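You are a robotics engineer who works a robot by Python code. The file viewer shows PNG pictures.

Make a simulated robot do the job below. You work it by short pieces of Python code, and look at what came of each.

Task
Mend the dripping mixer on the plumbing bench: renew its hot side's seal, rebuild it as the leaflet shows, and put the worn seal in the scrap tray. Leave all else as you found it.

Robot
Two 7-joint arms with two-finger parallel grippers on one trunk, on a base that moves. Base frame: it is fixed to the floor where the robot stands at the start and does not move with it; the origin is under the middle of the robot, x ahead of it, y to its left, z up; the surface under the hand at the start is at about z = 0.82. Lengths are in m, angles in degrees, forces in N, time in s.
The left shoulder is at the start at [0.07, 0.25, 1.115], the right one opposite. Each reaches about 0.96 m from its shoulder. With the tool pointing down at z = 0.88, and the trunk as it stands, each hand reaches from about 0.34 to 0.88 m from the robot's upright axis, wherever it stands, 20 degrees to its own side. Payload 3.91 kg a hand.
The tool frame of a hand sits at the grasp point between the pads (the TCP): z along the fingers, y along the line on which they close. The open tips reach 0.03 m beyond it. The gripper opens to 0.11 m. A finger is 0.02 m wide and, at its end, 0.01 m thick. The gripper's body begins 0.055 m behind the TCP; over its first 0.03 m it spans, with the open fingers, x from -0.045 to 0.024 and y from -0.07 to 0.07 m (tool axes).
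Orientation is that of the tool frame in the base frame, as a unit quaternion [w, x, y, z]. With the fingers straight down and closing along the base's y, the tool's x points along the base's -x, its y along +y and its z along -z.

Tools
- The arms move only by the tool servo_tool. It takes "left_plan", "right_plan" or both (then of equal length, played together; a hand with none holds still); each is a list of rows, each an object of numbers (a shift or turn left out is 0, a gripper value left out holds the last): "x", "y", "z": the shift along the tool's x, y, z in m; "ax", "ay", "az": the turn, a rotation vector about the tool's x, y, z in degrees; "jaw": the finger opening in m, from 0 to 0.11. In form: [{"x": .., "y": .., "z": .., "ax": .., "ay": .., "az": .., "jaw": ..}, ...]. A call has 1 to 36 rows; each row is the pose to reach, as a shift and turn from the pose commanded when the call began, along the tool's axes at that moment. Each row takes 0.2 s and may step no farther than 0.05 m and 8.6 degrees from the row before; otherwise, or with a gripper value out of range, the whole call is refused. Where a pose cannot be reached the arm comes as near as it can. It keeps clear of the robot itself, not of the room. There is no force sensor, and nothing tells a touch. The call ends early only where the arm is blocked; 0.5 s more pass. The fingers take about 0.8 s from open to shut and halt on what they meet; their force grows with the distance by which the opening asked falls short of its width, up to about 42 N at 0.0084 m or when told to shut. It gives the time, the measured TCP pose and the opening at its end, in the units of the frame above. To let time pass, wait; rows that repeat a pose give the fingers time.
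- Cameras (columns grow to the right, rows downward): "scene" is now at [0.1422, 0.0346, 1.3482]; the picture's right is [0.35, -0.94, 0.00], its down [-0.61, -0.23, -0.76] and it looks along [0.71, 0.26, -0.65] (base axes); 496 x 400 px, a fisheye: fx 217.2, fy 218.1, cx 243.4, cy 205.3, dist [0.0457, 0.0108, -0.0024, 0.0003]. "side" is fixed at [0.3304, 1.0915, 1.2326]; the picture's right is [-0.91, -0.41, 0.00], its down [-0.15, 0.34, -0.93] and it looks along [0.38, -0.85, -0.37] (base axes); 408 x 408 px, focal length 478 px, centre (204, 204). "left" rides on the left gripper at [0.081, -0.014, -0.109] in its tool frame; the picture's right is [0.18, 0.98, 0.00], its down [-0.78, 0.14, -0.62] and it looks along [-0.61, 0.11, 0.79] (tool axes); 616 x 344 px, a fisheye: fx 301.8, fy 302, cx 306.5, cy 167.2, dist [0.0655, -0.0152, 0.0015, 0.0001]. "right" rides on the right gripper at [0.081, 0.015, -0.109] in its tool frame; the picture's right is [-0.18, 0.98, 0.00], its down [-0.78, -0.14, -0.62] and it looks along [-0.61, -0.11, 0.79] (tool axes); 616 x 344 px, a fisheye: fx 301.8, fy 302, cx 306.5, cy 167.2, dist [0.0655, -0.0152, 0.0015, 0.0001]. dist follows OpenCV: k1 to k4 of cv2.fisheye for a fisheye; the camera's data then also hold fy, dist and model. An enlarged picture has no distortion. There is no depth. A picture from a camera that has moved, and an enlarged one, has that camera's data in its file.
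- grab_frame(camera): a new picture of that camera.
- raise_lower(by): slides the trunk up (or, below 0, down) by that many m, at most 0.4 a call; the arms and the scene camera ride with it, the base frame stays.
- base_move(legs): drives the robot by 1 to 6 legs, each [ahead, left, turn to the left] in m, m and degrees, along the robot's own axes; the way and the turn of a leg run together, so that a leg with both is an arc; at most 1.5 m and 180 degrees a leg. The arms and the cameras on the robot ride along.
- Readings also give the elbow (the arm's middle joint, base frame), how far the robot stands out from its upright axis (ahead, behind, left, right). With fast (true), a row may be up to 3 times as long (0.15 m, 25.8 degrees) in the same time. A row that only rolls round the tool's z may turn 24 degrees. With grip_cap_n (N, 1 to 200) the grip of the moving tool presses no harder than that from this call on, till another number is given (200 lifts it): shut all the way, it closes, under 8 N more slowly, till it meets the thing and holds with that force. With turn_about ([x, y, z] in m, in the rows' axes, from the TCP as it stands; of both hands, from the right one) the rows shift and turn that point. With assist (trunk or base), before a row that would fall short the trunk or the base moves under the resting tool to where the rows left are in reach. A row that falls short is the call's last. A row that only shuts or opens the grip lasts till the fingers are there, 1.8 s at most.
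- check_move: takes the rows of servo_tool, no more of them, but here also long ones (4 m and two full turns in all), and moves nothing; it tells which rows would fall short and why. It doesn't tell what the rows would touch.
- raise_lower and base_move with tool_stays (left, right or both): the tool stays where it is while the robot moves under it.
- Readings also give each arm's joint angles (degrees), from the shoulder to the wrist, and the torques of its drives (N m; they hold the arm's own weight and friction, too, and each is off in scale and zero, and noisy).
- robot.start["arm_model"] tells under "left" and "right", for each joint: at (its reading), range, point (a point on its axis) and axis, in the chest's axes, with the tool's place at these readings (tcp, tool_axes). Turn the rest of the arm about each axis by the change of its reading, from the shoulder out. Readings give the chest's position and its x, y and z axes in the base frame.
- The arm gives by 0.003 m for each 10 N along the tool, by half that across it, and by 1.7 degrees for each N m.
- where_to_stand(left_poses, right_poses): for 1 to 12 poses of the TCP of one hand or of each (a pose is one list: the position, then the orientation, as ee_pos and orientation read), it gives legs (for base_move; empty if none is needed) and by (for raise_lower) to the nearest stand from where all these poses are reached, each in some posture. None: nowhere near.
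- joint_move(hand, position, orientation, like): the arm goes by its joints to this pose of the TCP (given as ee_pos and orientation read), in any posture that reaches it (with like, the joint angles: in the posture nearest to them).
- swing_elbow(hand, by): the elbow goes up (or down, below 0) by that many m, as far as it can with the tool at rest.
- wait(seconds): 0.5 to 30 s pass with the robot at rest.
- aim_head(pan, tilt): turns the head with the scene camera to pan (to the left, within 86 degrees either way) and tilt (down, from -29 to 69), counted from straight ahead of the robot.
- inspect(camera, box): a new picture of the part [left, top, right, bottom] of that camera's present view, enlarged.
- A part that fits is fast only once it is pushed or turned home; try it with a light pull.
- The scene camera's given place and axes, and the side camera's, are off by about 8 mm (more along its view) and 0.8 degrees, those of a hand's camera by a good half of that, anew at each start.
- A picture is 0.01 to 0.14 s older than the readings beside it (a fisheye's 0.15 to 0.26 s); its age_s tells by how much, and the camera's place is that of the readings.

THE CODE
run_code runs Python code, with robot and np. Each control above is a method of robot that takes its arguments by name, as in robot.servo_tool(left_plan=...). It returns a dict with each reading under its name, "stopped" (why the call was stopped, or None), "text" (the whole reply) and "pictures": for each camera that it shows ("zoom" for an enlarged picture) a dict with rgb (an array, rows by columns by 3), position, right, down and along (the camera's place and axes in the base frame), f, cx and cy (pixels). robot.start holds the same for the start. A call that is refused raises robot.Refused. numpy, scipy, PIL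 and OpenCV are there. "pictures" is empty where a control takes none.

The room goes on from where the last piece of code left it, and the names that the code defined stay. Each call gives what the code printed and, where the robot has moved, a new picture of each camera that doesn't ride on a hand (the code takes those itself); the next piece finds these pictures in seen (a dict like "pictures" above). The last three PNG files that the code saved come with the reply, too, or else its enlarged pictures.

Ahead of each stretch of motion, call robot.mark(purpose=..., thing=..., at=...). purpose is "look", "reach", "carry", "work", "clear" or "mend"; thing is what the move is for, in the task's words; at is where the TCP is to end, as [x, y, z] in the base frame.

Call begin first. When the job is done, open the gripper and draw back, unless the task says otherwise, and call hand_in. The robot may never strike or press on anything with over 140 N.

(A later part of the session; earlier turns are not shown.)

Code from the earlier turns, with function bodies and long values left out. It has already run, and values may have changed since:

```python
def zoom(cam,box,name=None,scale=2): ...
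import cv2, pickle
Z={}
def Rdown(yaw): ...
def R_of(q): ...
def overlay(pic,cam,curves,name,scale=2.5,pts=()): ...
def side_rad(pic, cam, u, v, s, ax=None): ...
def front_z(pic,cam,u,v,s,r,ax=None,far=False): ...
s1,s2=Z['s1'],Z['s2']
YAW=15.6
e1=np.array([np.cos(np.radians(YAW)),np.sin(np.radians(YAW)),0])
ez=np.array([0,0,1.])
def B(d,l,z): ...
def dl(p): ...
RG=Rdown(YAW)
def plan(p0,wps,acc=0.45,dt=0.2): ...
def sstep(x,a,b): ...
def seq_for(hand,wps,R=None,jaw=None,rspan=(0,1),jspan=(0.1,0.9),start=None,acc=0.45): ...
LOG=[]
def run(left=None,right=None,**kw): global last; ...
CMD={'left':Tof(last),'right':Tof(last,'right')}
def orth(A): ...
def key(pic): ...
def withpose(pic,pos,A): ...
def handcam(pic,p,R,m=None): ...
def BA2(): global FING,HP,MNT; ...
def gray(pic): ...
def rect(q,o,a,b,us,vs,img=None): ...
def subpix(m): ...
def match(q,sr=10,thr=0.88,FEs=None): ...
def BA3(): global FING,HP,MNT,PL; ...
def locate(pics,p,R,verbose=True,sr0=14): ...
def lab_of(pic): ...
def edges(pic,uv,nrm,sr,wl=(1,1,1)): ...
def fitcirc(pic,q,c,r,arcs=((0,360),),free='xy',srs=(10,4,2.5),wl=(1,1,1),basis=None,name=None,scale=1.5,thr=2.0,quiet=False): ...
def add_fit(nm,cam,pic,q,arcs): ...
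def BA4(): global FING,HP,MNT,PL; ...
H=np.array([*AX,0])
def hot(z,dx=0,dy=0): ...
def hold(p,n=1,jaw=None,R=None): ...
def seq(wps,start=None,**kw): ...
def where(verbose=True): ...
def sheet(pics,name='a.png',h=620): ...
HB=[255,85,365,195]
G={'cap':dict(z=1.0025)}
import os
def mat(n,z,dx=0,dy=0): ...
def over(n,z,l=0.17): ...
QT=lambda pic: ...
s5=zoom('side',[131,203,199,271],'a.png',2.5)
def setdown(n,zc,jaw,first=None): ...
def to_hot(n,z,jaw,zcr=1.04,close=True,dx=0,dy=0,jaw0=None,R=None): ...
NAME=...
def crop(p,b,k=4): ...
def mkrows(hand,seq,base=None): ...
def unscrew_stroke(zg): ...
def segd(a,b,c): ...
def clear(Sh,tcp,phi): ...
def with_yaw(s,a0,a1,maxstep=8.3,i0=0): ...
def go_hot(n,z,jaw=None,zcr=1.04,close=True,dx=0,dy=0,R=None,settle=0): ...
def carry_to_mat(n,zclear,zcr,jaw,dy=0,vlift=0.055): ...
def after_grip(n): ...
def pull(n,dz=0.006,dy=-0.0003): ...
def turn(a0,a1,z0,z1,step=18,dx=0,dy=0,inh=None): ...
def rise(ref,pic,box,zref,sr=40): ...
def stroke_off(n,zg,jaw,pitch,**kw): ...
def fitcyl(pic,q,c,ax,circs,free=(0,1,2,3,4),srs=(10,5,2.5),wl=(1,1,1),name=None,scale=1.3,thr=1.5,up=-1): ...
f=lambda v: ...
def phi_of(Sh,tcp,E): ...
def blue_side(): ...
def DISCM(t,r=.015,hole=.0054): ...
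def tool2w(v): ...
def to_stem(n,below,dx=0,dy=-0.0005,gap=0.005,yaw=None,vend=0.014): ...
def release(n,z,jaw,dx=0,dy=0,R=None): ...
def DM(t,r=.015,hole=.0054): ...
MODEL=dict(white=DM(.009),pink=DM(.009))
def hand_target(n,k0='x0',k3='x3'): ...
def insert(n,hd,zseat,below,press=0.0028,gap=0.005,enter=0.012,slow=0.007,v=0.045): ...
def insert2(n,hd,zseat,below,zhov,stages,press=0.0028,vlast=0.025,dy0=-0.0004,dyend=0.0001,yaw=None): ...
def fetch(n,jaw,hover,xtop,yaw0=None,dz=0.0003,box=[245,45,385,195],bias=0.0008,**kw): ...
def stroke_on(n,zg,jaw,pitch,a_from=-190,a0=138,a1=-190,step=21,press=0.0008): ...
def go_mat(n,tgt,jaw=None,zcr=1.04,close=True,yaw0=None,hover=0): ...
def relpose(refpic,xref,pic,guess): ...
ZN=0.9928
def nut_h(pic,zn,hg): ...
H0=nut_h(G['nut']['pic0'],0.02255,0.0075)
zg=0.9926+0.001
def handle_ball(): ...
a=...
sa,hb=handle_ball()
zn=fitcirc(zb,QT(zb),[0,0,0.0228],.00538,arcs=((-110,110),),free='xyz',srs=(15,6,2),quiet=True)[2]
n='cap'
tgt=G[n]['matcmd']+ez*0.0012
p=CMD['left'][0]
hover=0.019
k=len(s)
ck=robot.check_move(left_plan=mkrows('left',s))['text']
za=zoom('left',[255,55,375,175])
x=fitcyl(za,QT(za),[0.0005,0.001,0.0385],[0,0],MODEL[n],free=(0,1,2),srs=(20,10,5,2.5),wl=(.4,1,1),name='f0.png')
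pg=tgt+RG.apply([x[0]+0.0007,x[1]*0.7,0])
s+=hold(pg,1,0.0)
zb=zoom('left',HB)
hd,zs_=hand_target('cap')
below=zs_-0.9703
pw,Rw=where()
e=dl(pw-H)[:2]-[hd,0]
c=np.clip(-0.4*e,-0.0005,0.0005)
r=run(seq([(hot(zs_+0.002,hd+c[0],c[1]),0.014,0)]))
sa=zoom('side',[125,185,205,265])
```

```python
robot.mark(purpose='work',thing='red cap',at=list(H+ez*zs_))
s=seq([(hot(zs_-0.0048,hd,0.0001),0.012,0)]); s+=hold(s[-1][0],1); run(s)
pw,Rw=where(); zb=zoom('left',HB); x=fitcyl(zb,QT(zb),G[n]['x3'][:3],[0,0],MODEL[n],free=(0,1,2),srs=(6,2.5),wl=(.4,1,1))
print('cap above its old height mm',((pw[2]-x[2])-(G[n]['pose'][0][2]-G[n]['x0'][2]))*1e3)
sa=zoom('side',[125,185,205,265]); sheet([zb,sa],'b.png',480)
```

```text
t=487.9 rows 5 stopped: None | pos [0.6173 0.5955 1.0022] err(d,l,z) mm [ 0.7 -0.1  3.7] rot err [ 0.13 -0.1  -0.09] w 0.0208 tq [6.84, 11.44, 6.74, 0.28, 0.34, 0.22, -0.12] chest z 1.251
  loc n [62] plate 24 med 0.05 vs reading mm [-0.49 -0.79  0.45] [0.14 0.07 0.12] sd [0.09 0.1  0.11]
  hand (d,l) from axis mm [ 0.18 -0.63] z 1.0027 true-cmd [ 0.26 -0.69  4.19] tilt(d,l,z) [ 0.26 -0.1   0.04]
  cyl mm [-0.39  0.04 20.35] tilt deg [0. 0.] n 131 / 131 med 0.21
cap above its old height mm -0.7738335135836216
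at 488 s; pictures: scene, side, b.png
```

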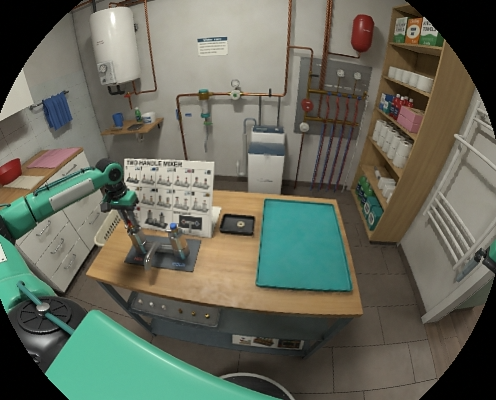

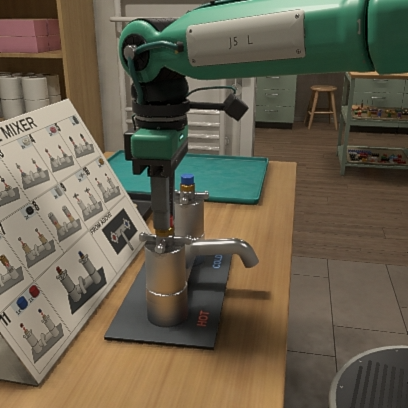

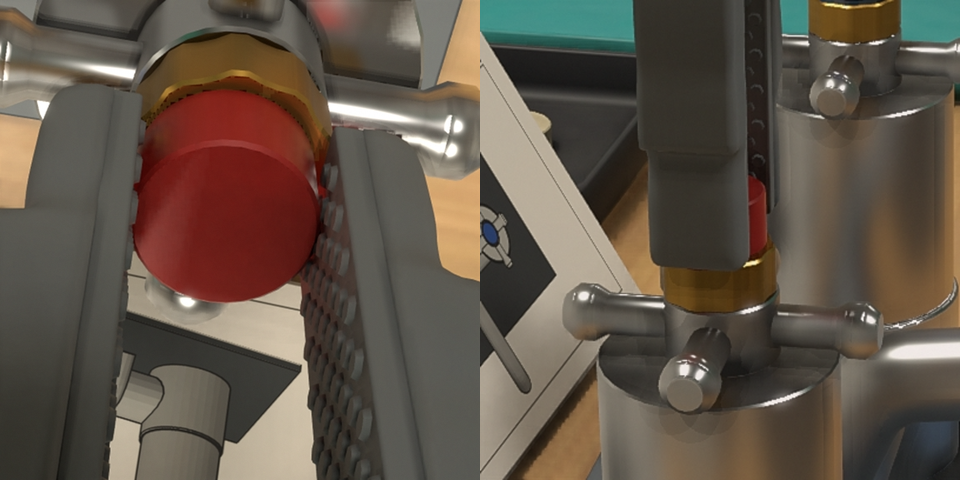

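```python
s=seq([(hot(1.0048,hd,0.0004),0.012,0)]); s+=hold(s[-1][0],2); run(s)
pw,Rw=where(); zb=zoom('left',HB); x=fitcyl(zb,QT(zb),x[:3],[0,0],MODEL[n],free=(0,1,2),srs=(6,2.5),wl=(.4,1,1))
print('cap above its old height mm',((pw[2]-x[2])-(G[n]['pose'][0][2]-G[n]['x0'][2]))*1e3)
sa2=zoom('side',[125,185,205,265]); sheet([zb,sa2],'b.png',480)
```

```text
t=489.2 rows 6 stopped: None | pos [0.6164 0.5959 1.0046] err(d,l,z) mm [-0.   0.2 -0.2] rot err [ 0.11  0.02 -0.09] w 0.0208 tq [11.08, 12.82, 9.84, 0.25, 0.28, -0.03, -0.08] chest z 1.2498
  loc n [63] plate 24 med 0.04 vs reading mm [ 0.54 -0.87  0.52] [-0.04  0.04  0.06] sd [0.09 0.11 0.11]
  hand (d,l) from axis mm [ 0.39 -0.36] z 1.0051 true-cmd [ 0.47 -0.66  0.32] tilt(d,l,z) [ 0.09  0.04 -0.03]
  cyl mm [-0.36  0.04 20.33] tilt deg [0. 0.] n 131 / 131 med 0.19
cap above its old height mm 1.713309091121662
at 489 s; pictures: scene, side, b.png
```

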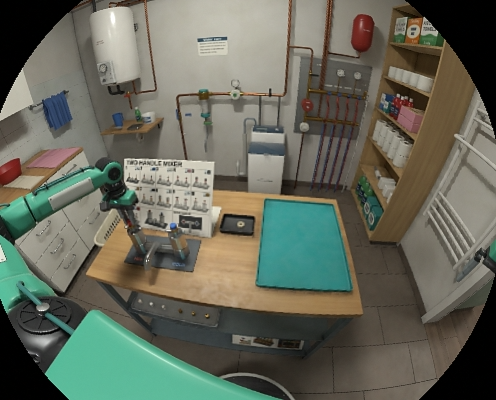

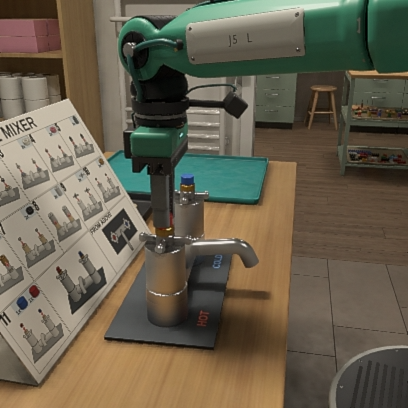

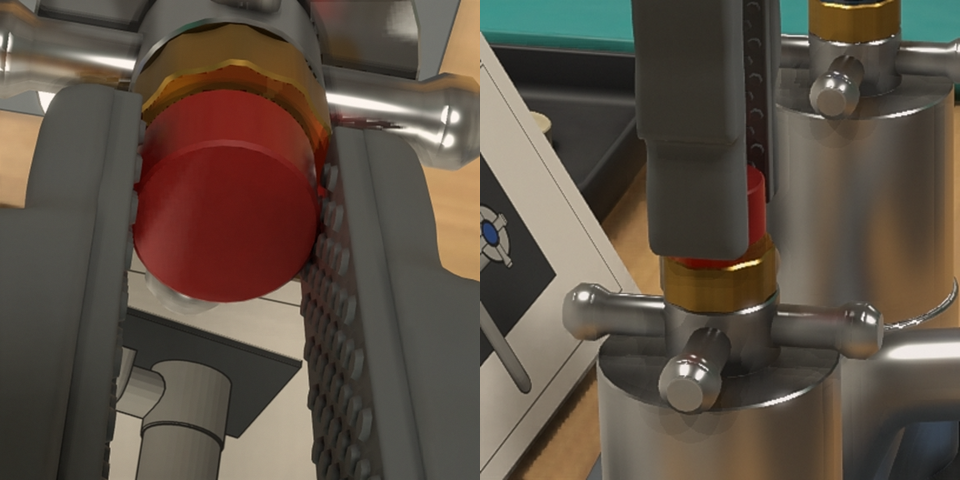

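```python
def capstate(tag):
    pw,Rw=where(False); zb=zoom('left',HB); x=fitcyl(zb,QT(zb),G['cap']['x3'][:3],[0,0],MODEL['cap'],free=(0,1,2),srs=(6,2.5),wl=(.4,1,1))
    p0,R0=G['cap']['pose']; d_=dl(pw+Rw.apply(x[:3]))-dl(p0+R0.apply(G['cap']['x0'][:3])); print(tag,'cap from its old place (d,l,z) mm',(d_*1e3).round(2)); return d_
d_=capstate('now')
dx=hd-d_[0]; dy=0.0004-d_[1]; print(dx,dy)
robot.mark(purpose='work',thing='red cap',at=list(H+ez*zs_))
s=seq([(hot(zs_-0.0025,dx,dy),0.008,0)]); s+=hold(s[-1][0],2); run(s); d_=capstate('light press')
```

```text
hand (d,l) from axis mm [ 0.41 -0.35] z 1.0051 true-cmd [ 0.49 -0.64  0.32] tilt(d,l,z) [ 0.09  0.04 -0.03]
  cyl mm [-0.36  0.04 20.32] tilt deg [0. 0.] n 131 / 131 med 0.17
now cap from its old place (d,l,z) mm [ 0.39 -0.31  1.72]
-0.00026816486882093587 0.0007115459036929779
t=490.3 rows 5 stopped: None | pos [0.616  0.5958 1.0025] err(d,l,z) mm [-0.  -0.1  1.7] rot err [ 0.11  0.02 -0.09] w 0.0208 tq [9.36, 11.49, 8.27, 0.34, 0.24, 0.1, -0.07] chest z 1.2499
  hand (d,l) from axis mm [ 0.01 -0.08] z 1.0028 true-cmd [ 0.48 -0.68  1.99] tilt(d,l,z) [ 0.06 -0.12 -0.03]
  cyl mm [-0.38  0.03 20.33] tilt deg [0. 0.] n 131 / 131 med 0.2
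light press cap from its old place (d,l,z) mm [ 0.06 -0.06 -0.65]
at 490 s; pictures: scene, side, 554_zoom.png, 556_zoom.png, 557_zoom.png
```

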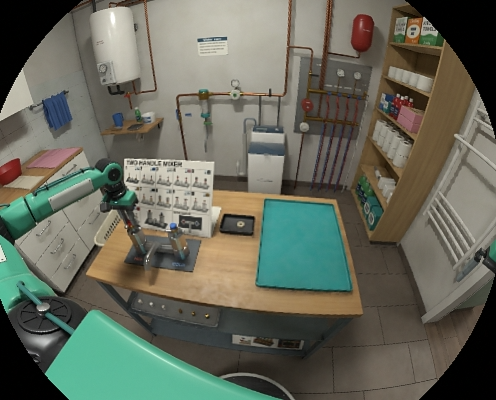

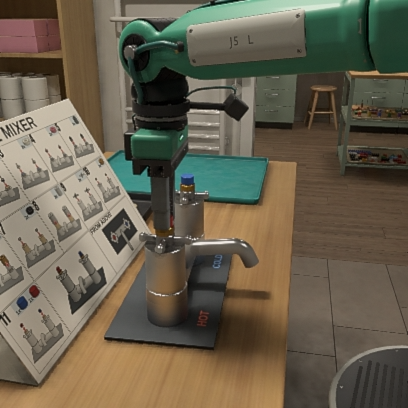

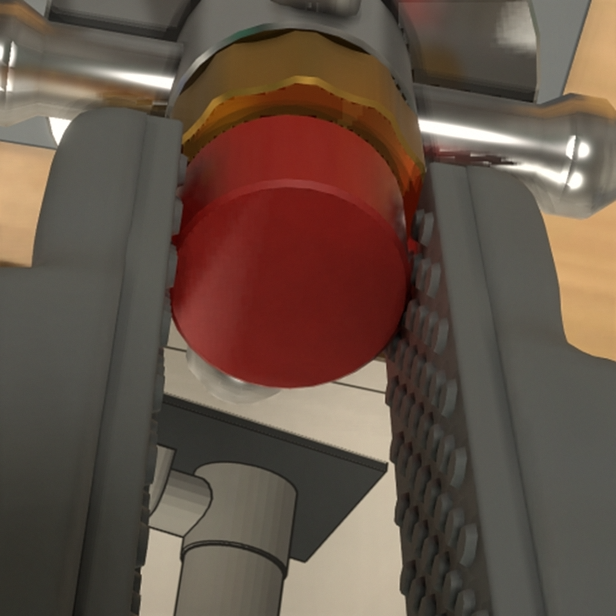

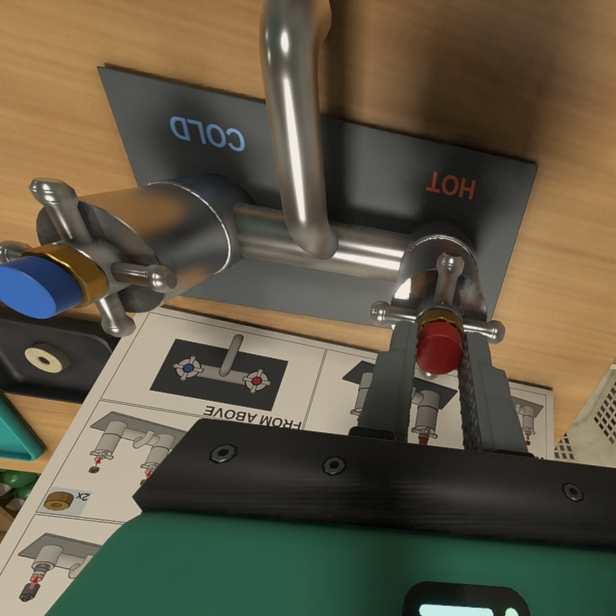

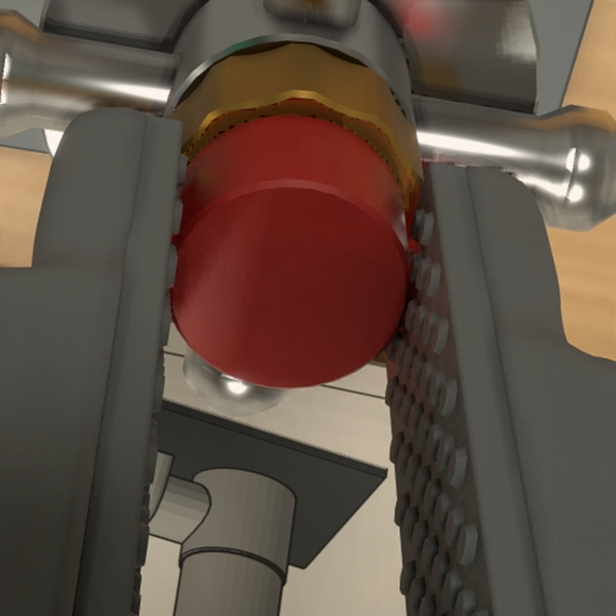

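```python
print(zs_, dx, dy, CMD)
capstate('now')
```

```text
1.0032668168785608 -0.00026816486882093587 0.0007115459036929779 {'left': (array([0.616 , 0.5959, 1.0008]), Rotation.from_matrix(array([[-0.9632, -0.2689,  0.    ],
                            [-0.2689,  0.9632,  0.    ],
                            [-0.    ,  0.    , -1.    ]]))), 'right': (array([ 0.57, -0.42,  1.06]), Rotation.from_matrix(array([[-0.8192,  0.5736,  0.    ],
                            [ 0.5736,  0.8192,  0.    ],
                            [-0.    ,  0.    , -1.    ]])))}
  hand (d,l) from axis mm [ 0.01 -0.08] z 1.0028 true-cmd [ 0.48 -0.69  2.  ] tilt(d,l,z) [ 0.06 -0.12 -0.03]
  cyl mm [-0.37  0.03 20.33] tilt deg [0. 0.] n 131 / 131 med 0.19
now cap from its old place (d,l,z) mm [ 0.06 -0.07 -0.65]
at 490 s; pictures: 559_zoom.png, 560_zoom.png
```

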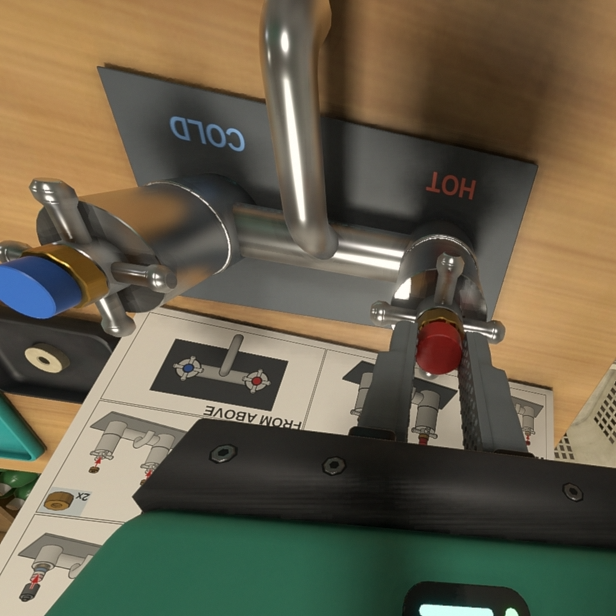

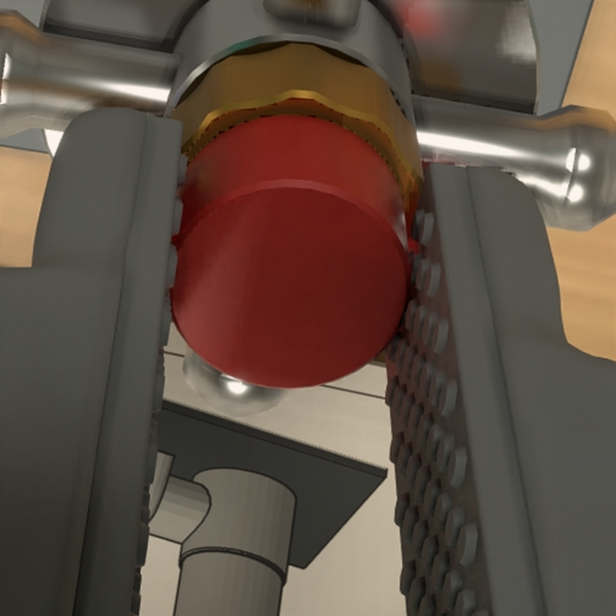

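```python
robot.mark(purpose='work',thing=NAME['cap'],at=list(H+ez*1.002))
run(hold(hot(zs_-0.005,dx,dy),1)+hold(hot(zs_-0.0075,dx,dy),1)+hold(hot(zs_-0.009,dx,dy),3))
d_=capstate('firm')
```

```text
t=491.4 rows 5 stopped: None | pos [0.6147 0.5951 1.0005] err(d,l,z) mm [-1.5 -0.4  6.2] rot err [ 0.26 -0.2   0.03] w 0.0208 tq [4.88, 9.08, 4.59, 0.46, 0.47, 0.25, -0.12] chest z 1.2515
  hand (d,l) from axis mm [-0.04 -0.17] z 1.0015 true-cmd [ 0.46 -0.79  7.27] tilt(d,l,z) [ 0.2  -0.24  0.04]
  cyl mm [-0.33  0.05 19.26] tilt deg [0. 0.] n 131 / 131 med 0.18
firm cap from its old place (d,l,z) mm [ 0.01 -0.09 -0.8 ]
at 491 s; pictures: scene, side, 562_zoom.png, 563_zoom.png
```

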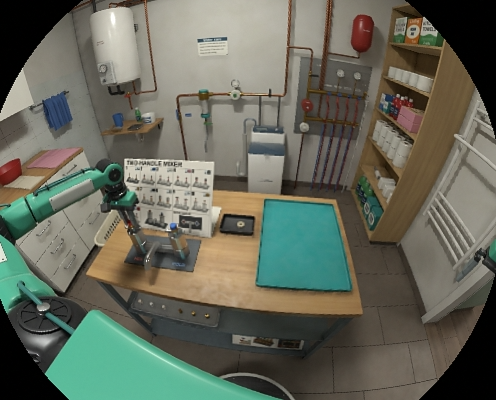

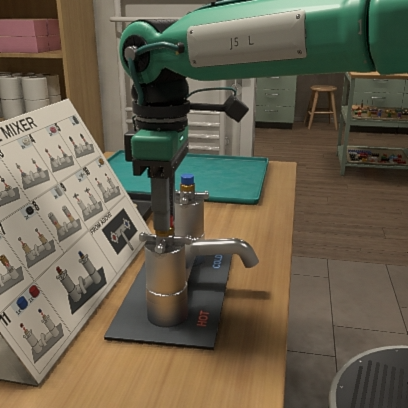

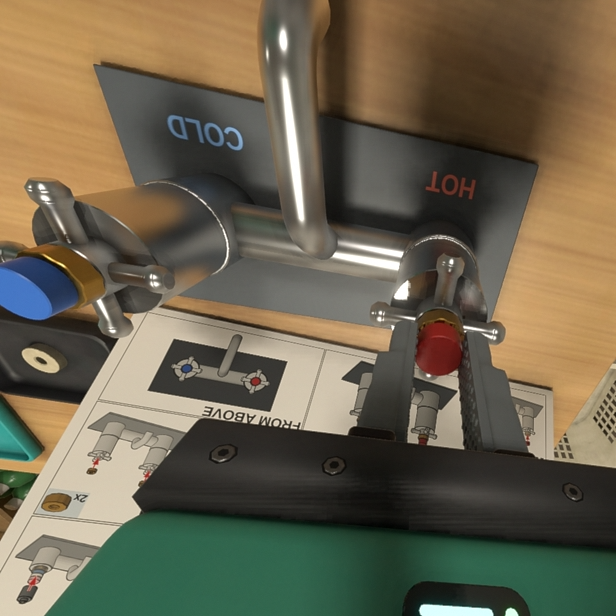

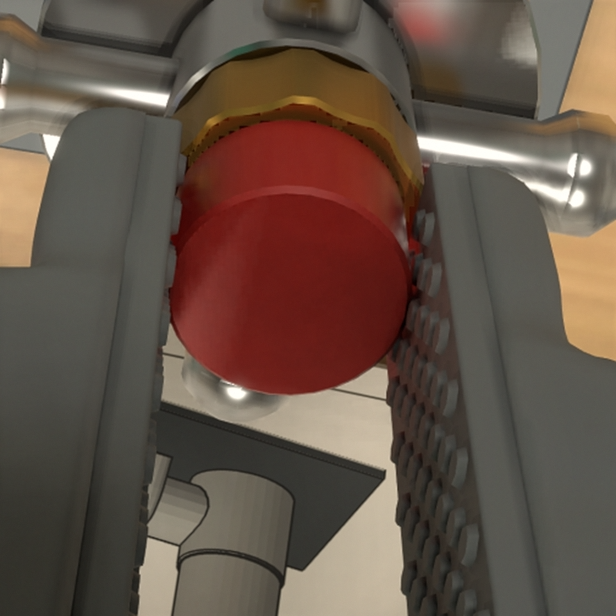

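```python
run(hold(hot(0.9995,dx,dy),1)+hold(hot(1.0034,dx,dy),3))
d_=capstate('pull')
```

```text
t=492.3 rows 4 stopped: None | pos [0.6165 0.5951 1.0016] err(d,l,z) mm [ 0.3 -0.9 -1.8] rot err [-0.11 -0.02  0.03] w 0.0208 tq [12.29, 14.73, 11.45, 0.46, 0.05, 0.18, -0.12] chest z 1.2508
  hand (d,l) from axis mm [0.19 0.13] z 1.0021 true-cmd [ 0.6  -0.43 -1.26] tilt(d,l,z) [-0.03  0.07 -0.05]
  cyl mm [-0.39  0.06 19.22] tilt deg [0. 0.] n 129 / 131 med 0.18
pull cap from its old place (d,l,z) mm [ 0.2   0.15 -0.15]
at 492 s; pictures: scene, side, 566_zoom.png, 567_zoom.png
```

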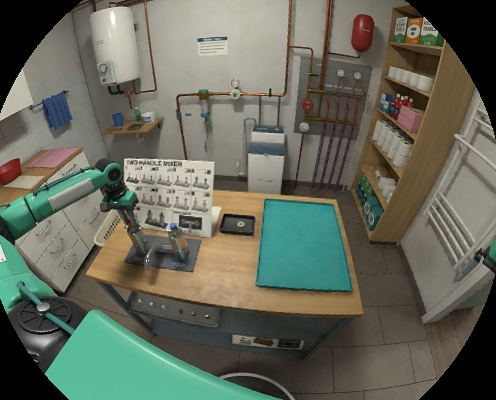

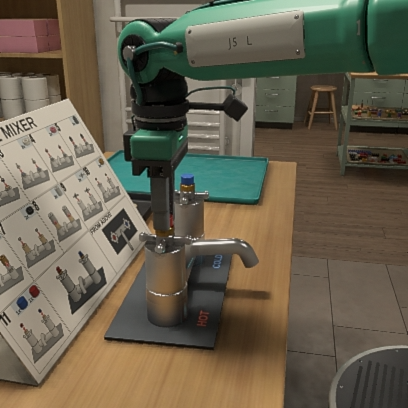

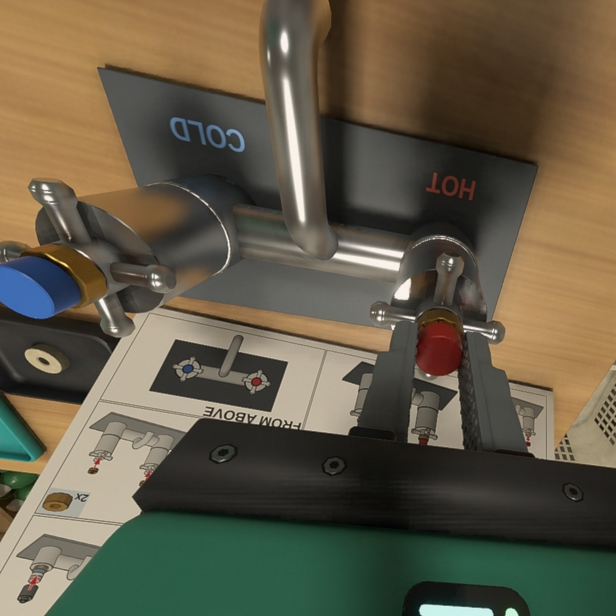

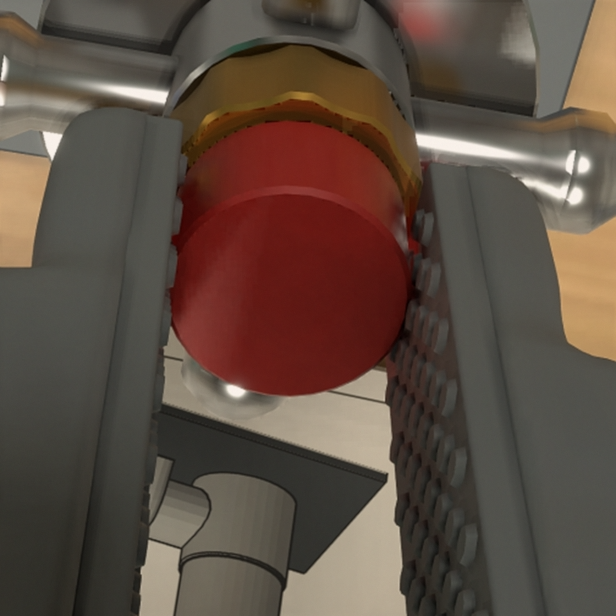

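```python
for e in LOG[-16:]:
    t,(pc,Rc),p,R,w,tq=e
    print('%.1f cmdz %.4f z %.4f err %s w %.4f'%(t,pc[2],p[2],(dl(p-pc)*1e3).round(1),w),tq)
print()
for e in LOG[:14]:
    t,(pc,Rc),p,R,w,tq=e
    print('%.1f cmd %s z %.4f err %s w %.4f'%(t,pc.round(4),p[2],(dl(p-pc)*1e3).round(1),w),tq)
print(G['cap'].keys()); print(G['cap']['pose'][0], G['cap']['x0'], G['cap']['x3'])
```

```text
460.0 cmdz 0.9928 z 0.9940 err [1.3 0.4 1.2] w 0.0248 [8.63, 18.65, 8.16, 1.84, 0.87, -0.05, -0.13]
468.0 cmdz 0.9922 z 0.9925 err [-0.3  0.4  0.3] w 0.0246 [9.52, 18.97, 8.96, 1.45, 0.6, 0.38, -0.24]
468.7 cmdz 0.9922 z 0.9924 err [-0.6  0.1  0.2] w 0.0247 [10.46, 18.99, 9.09, 0.84, 0.38, 0.36, -0.26]
469.4 cmdz 0.9922 z 0.9922 err [-0.7  0.2 -0. ] w 0.0247 [11.11, 20.33, 9.77, 1.29, 0.33, 0.36, -0.35]
470.1 cmdz 0.9922 z 0.9922 err [-0.7  0.3 -0. ] w 0.0253 [10.52, 20.8, 9.82, 0.99, 0.43, 0.23, -0.18]
470.8 cmdz 0.9922 z 0.9921 err [-0.5  0.5 -0.1] w 0.0247 [10.84, 19.76, 9.94, 1.68, 0.56, 0.42, -0.29]
471.6 cmdz 0.9926 z 0.9923 err [-0.3 -1.1 -0.3] w 0.0397 [10.47, 21.1, 9.77, 0.75, 0.25, 0.07, -0.11]
477.8 cmdz 0.8775 z 0.8769 err [ 0.2 -0.2 -0.6] w 0.0397 [24.53, -1.69, 7.74, 5.28, 0.34, -0.05, -0.09]
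480.1 cmdz 0.8585 z 0.8570 err [ 0.1  0.6 -1.5] w 0.0208 [24.22, -2.44, 7.75, 4.71, 0.28, 0.03, -0.13]
485.4 cmdz 1.0170 z 1.0177 err [-0.1  0.3  0.7] w 0.0208 [10.02, 13.41, 9.6, 0.45, 0.21, 0.02, -0.06]
486.8 cmdz 1.0053 z 1.0056 err [ 0.5 -0.5  0.3] w 0.0208 [10.34, 12.91, 9.98, 0.69, 0.41, 0.22, -0.11]
487.9 cmdz 0.9985 z 1.0022 err [ 0.7 -0.1  3.7] w 0.0208 [6.84, 11.44, 6.74, 0.28, 0.34, 0.22, -0.12]
489.2 cmdz 1.0048 z 1.0046 err [-0.   0.2 -0.2] w 0.0208 [11.08, 12.82, 9.84, 0.25, 0.28, -0.03, -0.08]
490.3 cmdz 1.0008 z 1.0025 err [-0.  -0.1  1.7] w 0.0208 [9.36, 11.49, 8.27, 0.34, 0.24, 0.1, -0.07]
491.4 cmdz 0.9943 z 1.0005 err [-1.5 -0.4  6.2] w 0.0208 [4.88, 9.08, 4.59, 0.46, 0.47, 0.25, -0.12]
492.3 cmdz 1.0034 z 1.0016 err [ 0.3 -0.9 -1.8] w 0.0208 [12.29, 14.73, 11.45, 0.46, 0.05, 0.18, -0.12]

5.7 cmd [0.6195 0.5958 1.025 ] z 1.0276 err [-3.3  0.2  2.6] w 0.0400 [11.7, -0.39, 9.41, -0.14, 0.24, -0.06, -0.09]
8.4 cmd [0.6193 0.5967 1.0003] z 1.0024 err [-3.3 -1.5  2.1] w 0.0212 [11.1, -0.05, 9.77, -0.52, 0.31, 0.01, -0.08]
9.3 cmd [0.6193 0.5967 1.0043] z 1.0069 err [-2.5 -0.1  2.6] w 0.0212 [11.56, -0.25, 9.31, -0.45, 0.21, -0.07, -0.09]
14.3 cmd [ 0.7234 -0.0205  0.8649] z 0.8675 err [-2.9 -0.5  2.6] w 0.0212 [25.41, 0.48, 10.0, 1.12, 0.28, -0.02, -0.09]
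15.3 cmd [ 0.7224 -0.0215  0.8573] z 0.8572 err [-0.2  0.1 -0.1] w 0.0212 [26.07, -0.66, 9.15, 0.81, 0.19, 0.01, -0.1]
15.9 cmd [ 0.7224 -0.0215  0.8573] z 0.8567 err [-0.5 -0.3 -0.6] w 0.0442 [25.82, 0.05, 9.83, 1.43, 0.27, 0.01, -0.12]
21.4 cmd [0.6165 0.5953 0.9915] z 0.9918 err [-0.4 -0.3  0.3] w 0.0245 [10.52, 4.79, 9.99, -0.49, -0.27, -0.27, -0.07]
22.3 cmd [0.6165 0.5953 0.9965] z 0.9918 err [-0.2 -0.2 -4.7] w 0.0245 [15.33, 5.16, 14.16, -1.7, -0.52, -0.5, -0.12]
24.7 cmd [0.6165 0.5953 0.994 ] z 0.9931 err [-0.3  0.5 -0.9] w 0.0244 [11.57, 7.25, 10.6, -1.46, -0.34, -0.26, -0.15]
29.3 cmd [0.6165 0.5953 0.9925] z 0.9920 err [ 1.6  0.3 -0.5] w 0.0244 [11.07, 10.54, 9.75, -1.15, -0.04, -0.15, -0.19]
33.3 cmd [0.6165 0.5953 0.9952] z 0.9943 err [-1.   1.5 -0.9] w 0.0244 [12.55, 14.86, 11.65, -0.85, -0.41, -0.08, -0.16]
41.6 cmd [0.6165 0.5953 0.997 ] z 0.9958 err [-0.3 -0.1 -1.2] w 0.0249 [13.28, 18.85, 11.7, -1.17, -0.9, -0.43, -0.11]
42.2 cmd [0.6165 0.5953 1.001 ] z 0.9959 err [-0.2 -0.1 -5.1] w 0.0249 [15.81, 20.29, 13.97, -1.41, -0.84, -0.57, -0.07]
50.8 cmd [0.6165 0.5953 0.9988] z 0.9965 err [-0.8 -1.  -2.3] w 0.0243 [14.29, 21.13, 12.49, -1.43, -0.82, -0.24, -0.1]
dict_keys(['z', 'pose', 'pic0', 'below', 'inh', 'matz', 'matcmd', 'x0', 'x3', 'zseat'])
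[0.6172 0.5955 1.003 ] [0.0003 0.     0.0199 0.     0.    ] [-0.0003  0.      0.0202  0.      0.    ]
at 492 s; pictures: none, as the robot has not moved
```

```python
end=H+ez*1.11-e1*0.12
robot.mark(purpose='clear',thing=NAME['cap'],at=list(end))
p0=hot(1.0012,dx,dy)
rows=hold(p0,1)+hold(p0,1,0.044)
run(rows)
run(seq([(hot(1.075,dx,dy),0.10,0.025),(end,0.14,0)]))
z1=zoom('side',[131,203,199,271])
sheet([s1,z1],'final_cmp.png',500)
```

```text
t=493.0 rows 2 stopped: None | pos [0.6161 0.5958 1.0015] err(d,l,z) mm [ 0.1 -0.1  0.3] rot err [-0.13  0.1  -0.09] w 0.0437 tq [10.41, 13.21, 9.66, 0.59, 0.19, -0.08, -0.03] chest z 1.251
t=495.3 rows 9 stopped: None | pos [0.5006 0.5622 1.1096] err(d,l,z) mm [-0.5 -0.7 -0.4] rot err [-0.11 -0.02 -0.09] w 0.0437 tq [3.01, 10.08, 8.93, -1.66, 0.32, -0.09, -0.14] chest z 1.2465
at 495 s; pictures: scene, side, final_cmp.png
```

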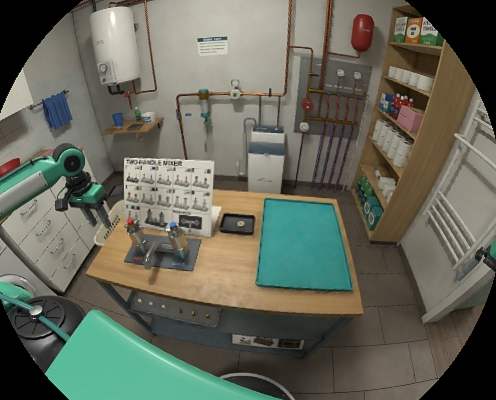

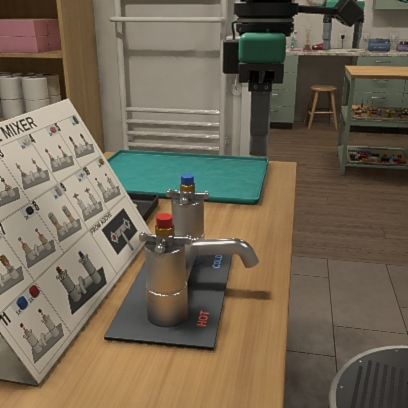

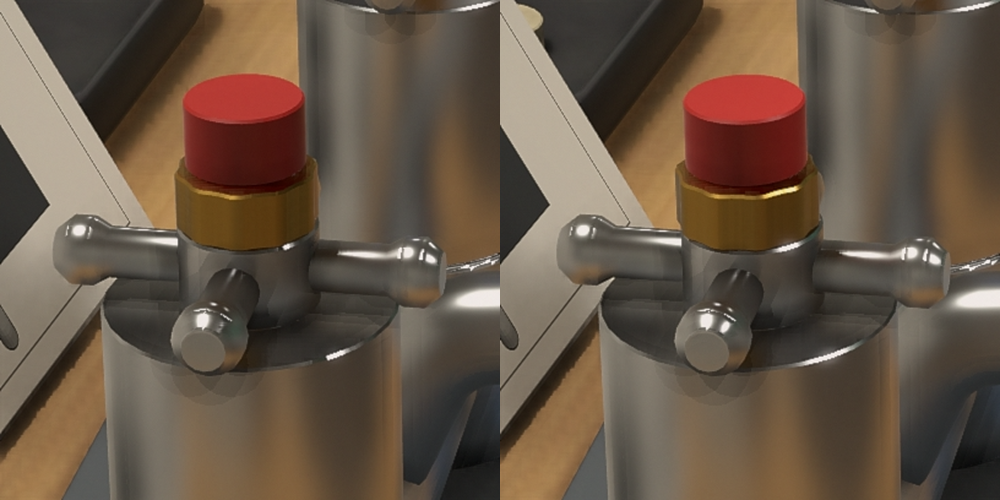

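```python
a=zoom('scene',[118,150,222,245],'fin_leaflet.png')
b=zoom('scene',[110,190,270,290],'fin_bench.png')
c=zoom('scene',[215,180,365,300],'fin_mat.png')
```

```text
at 495 s; pictures: fin_leaflet.png, fin_bench.png, fin_mat.png
```

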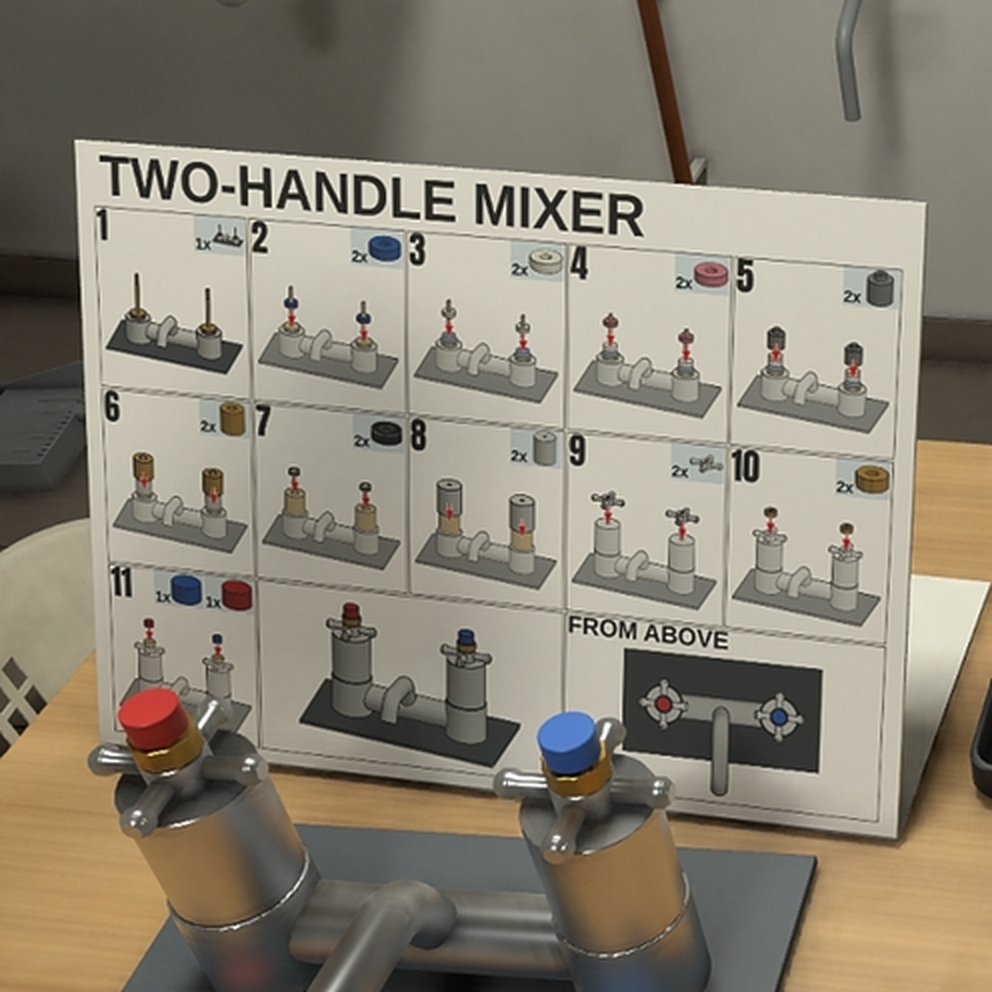

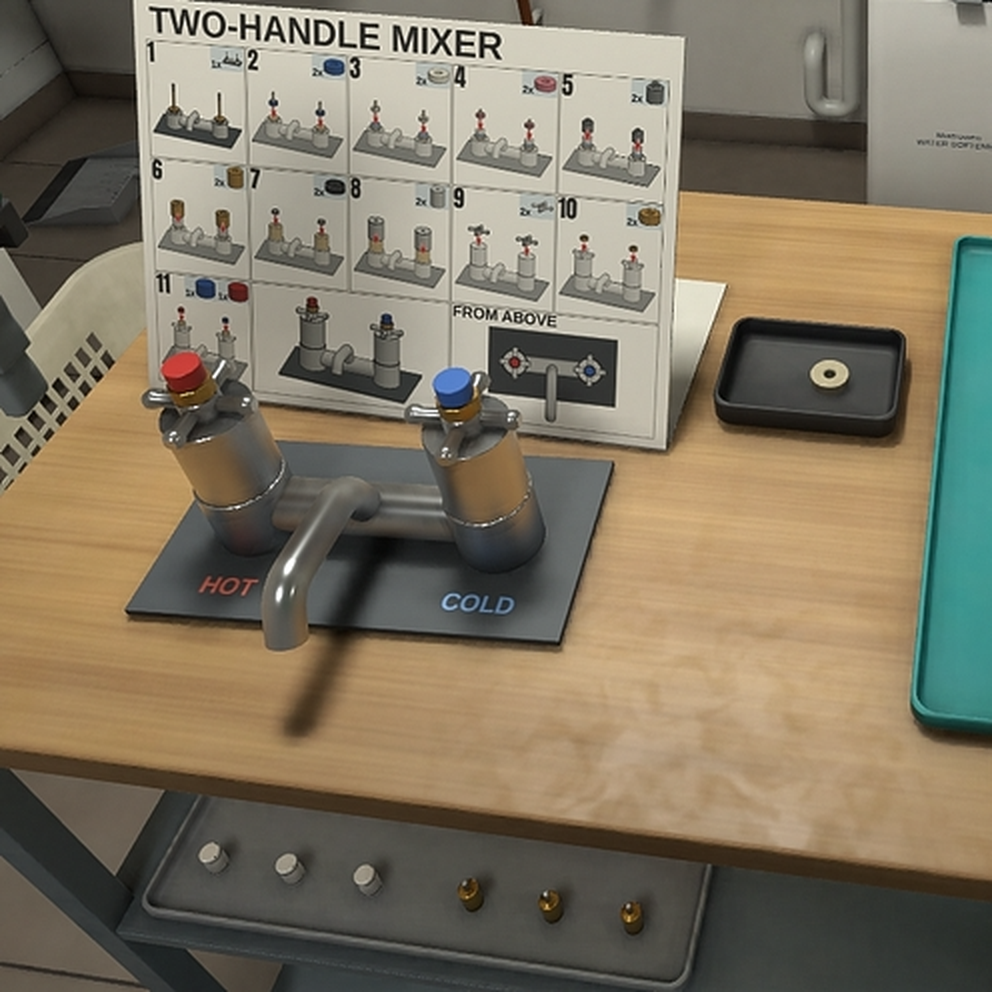

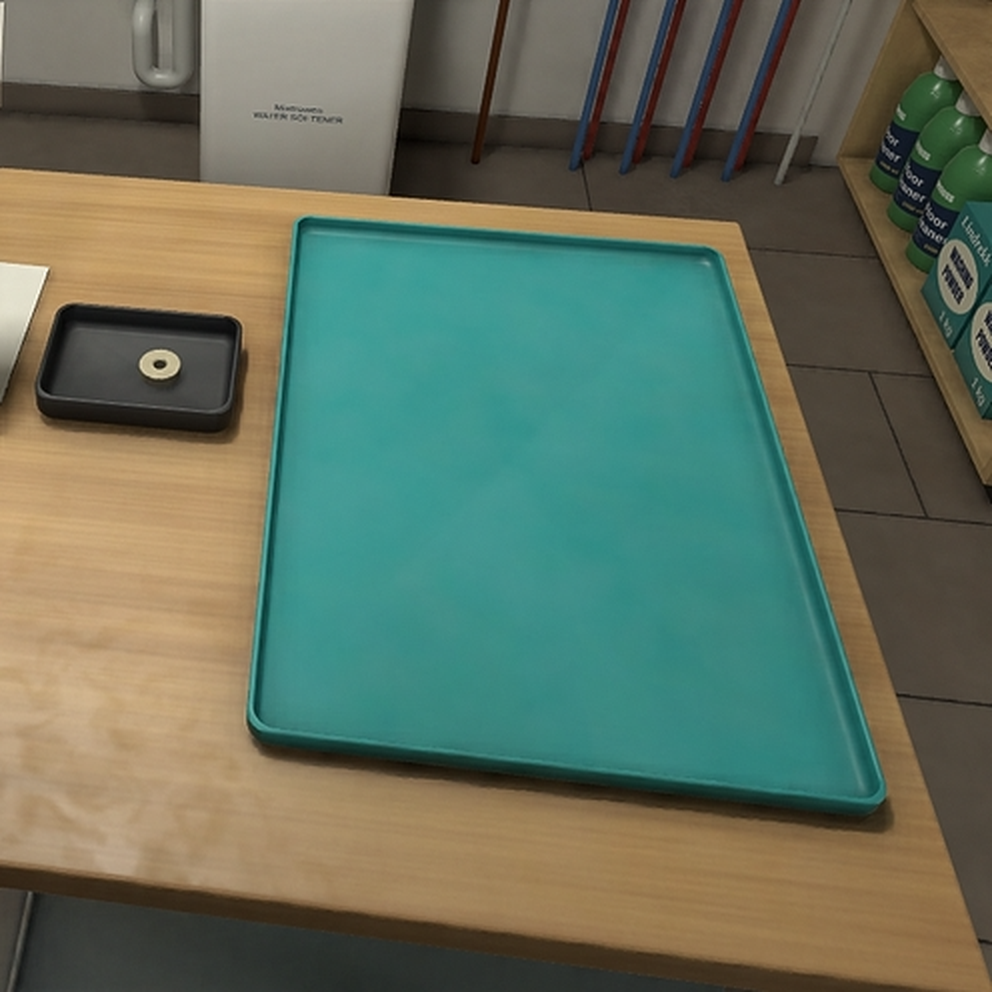

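Request:
hand_in()

```text
Handed in.
```

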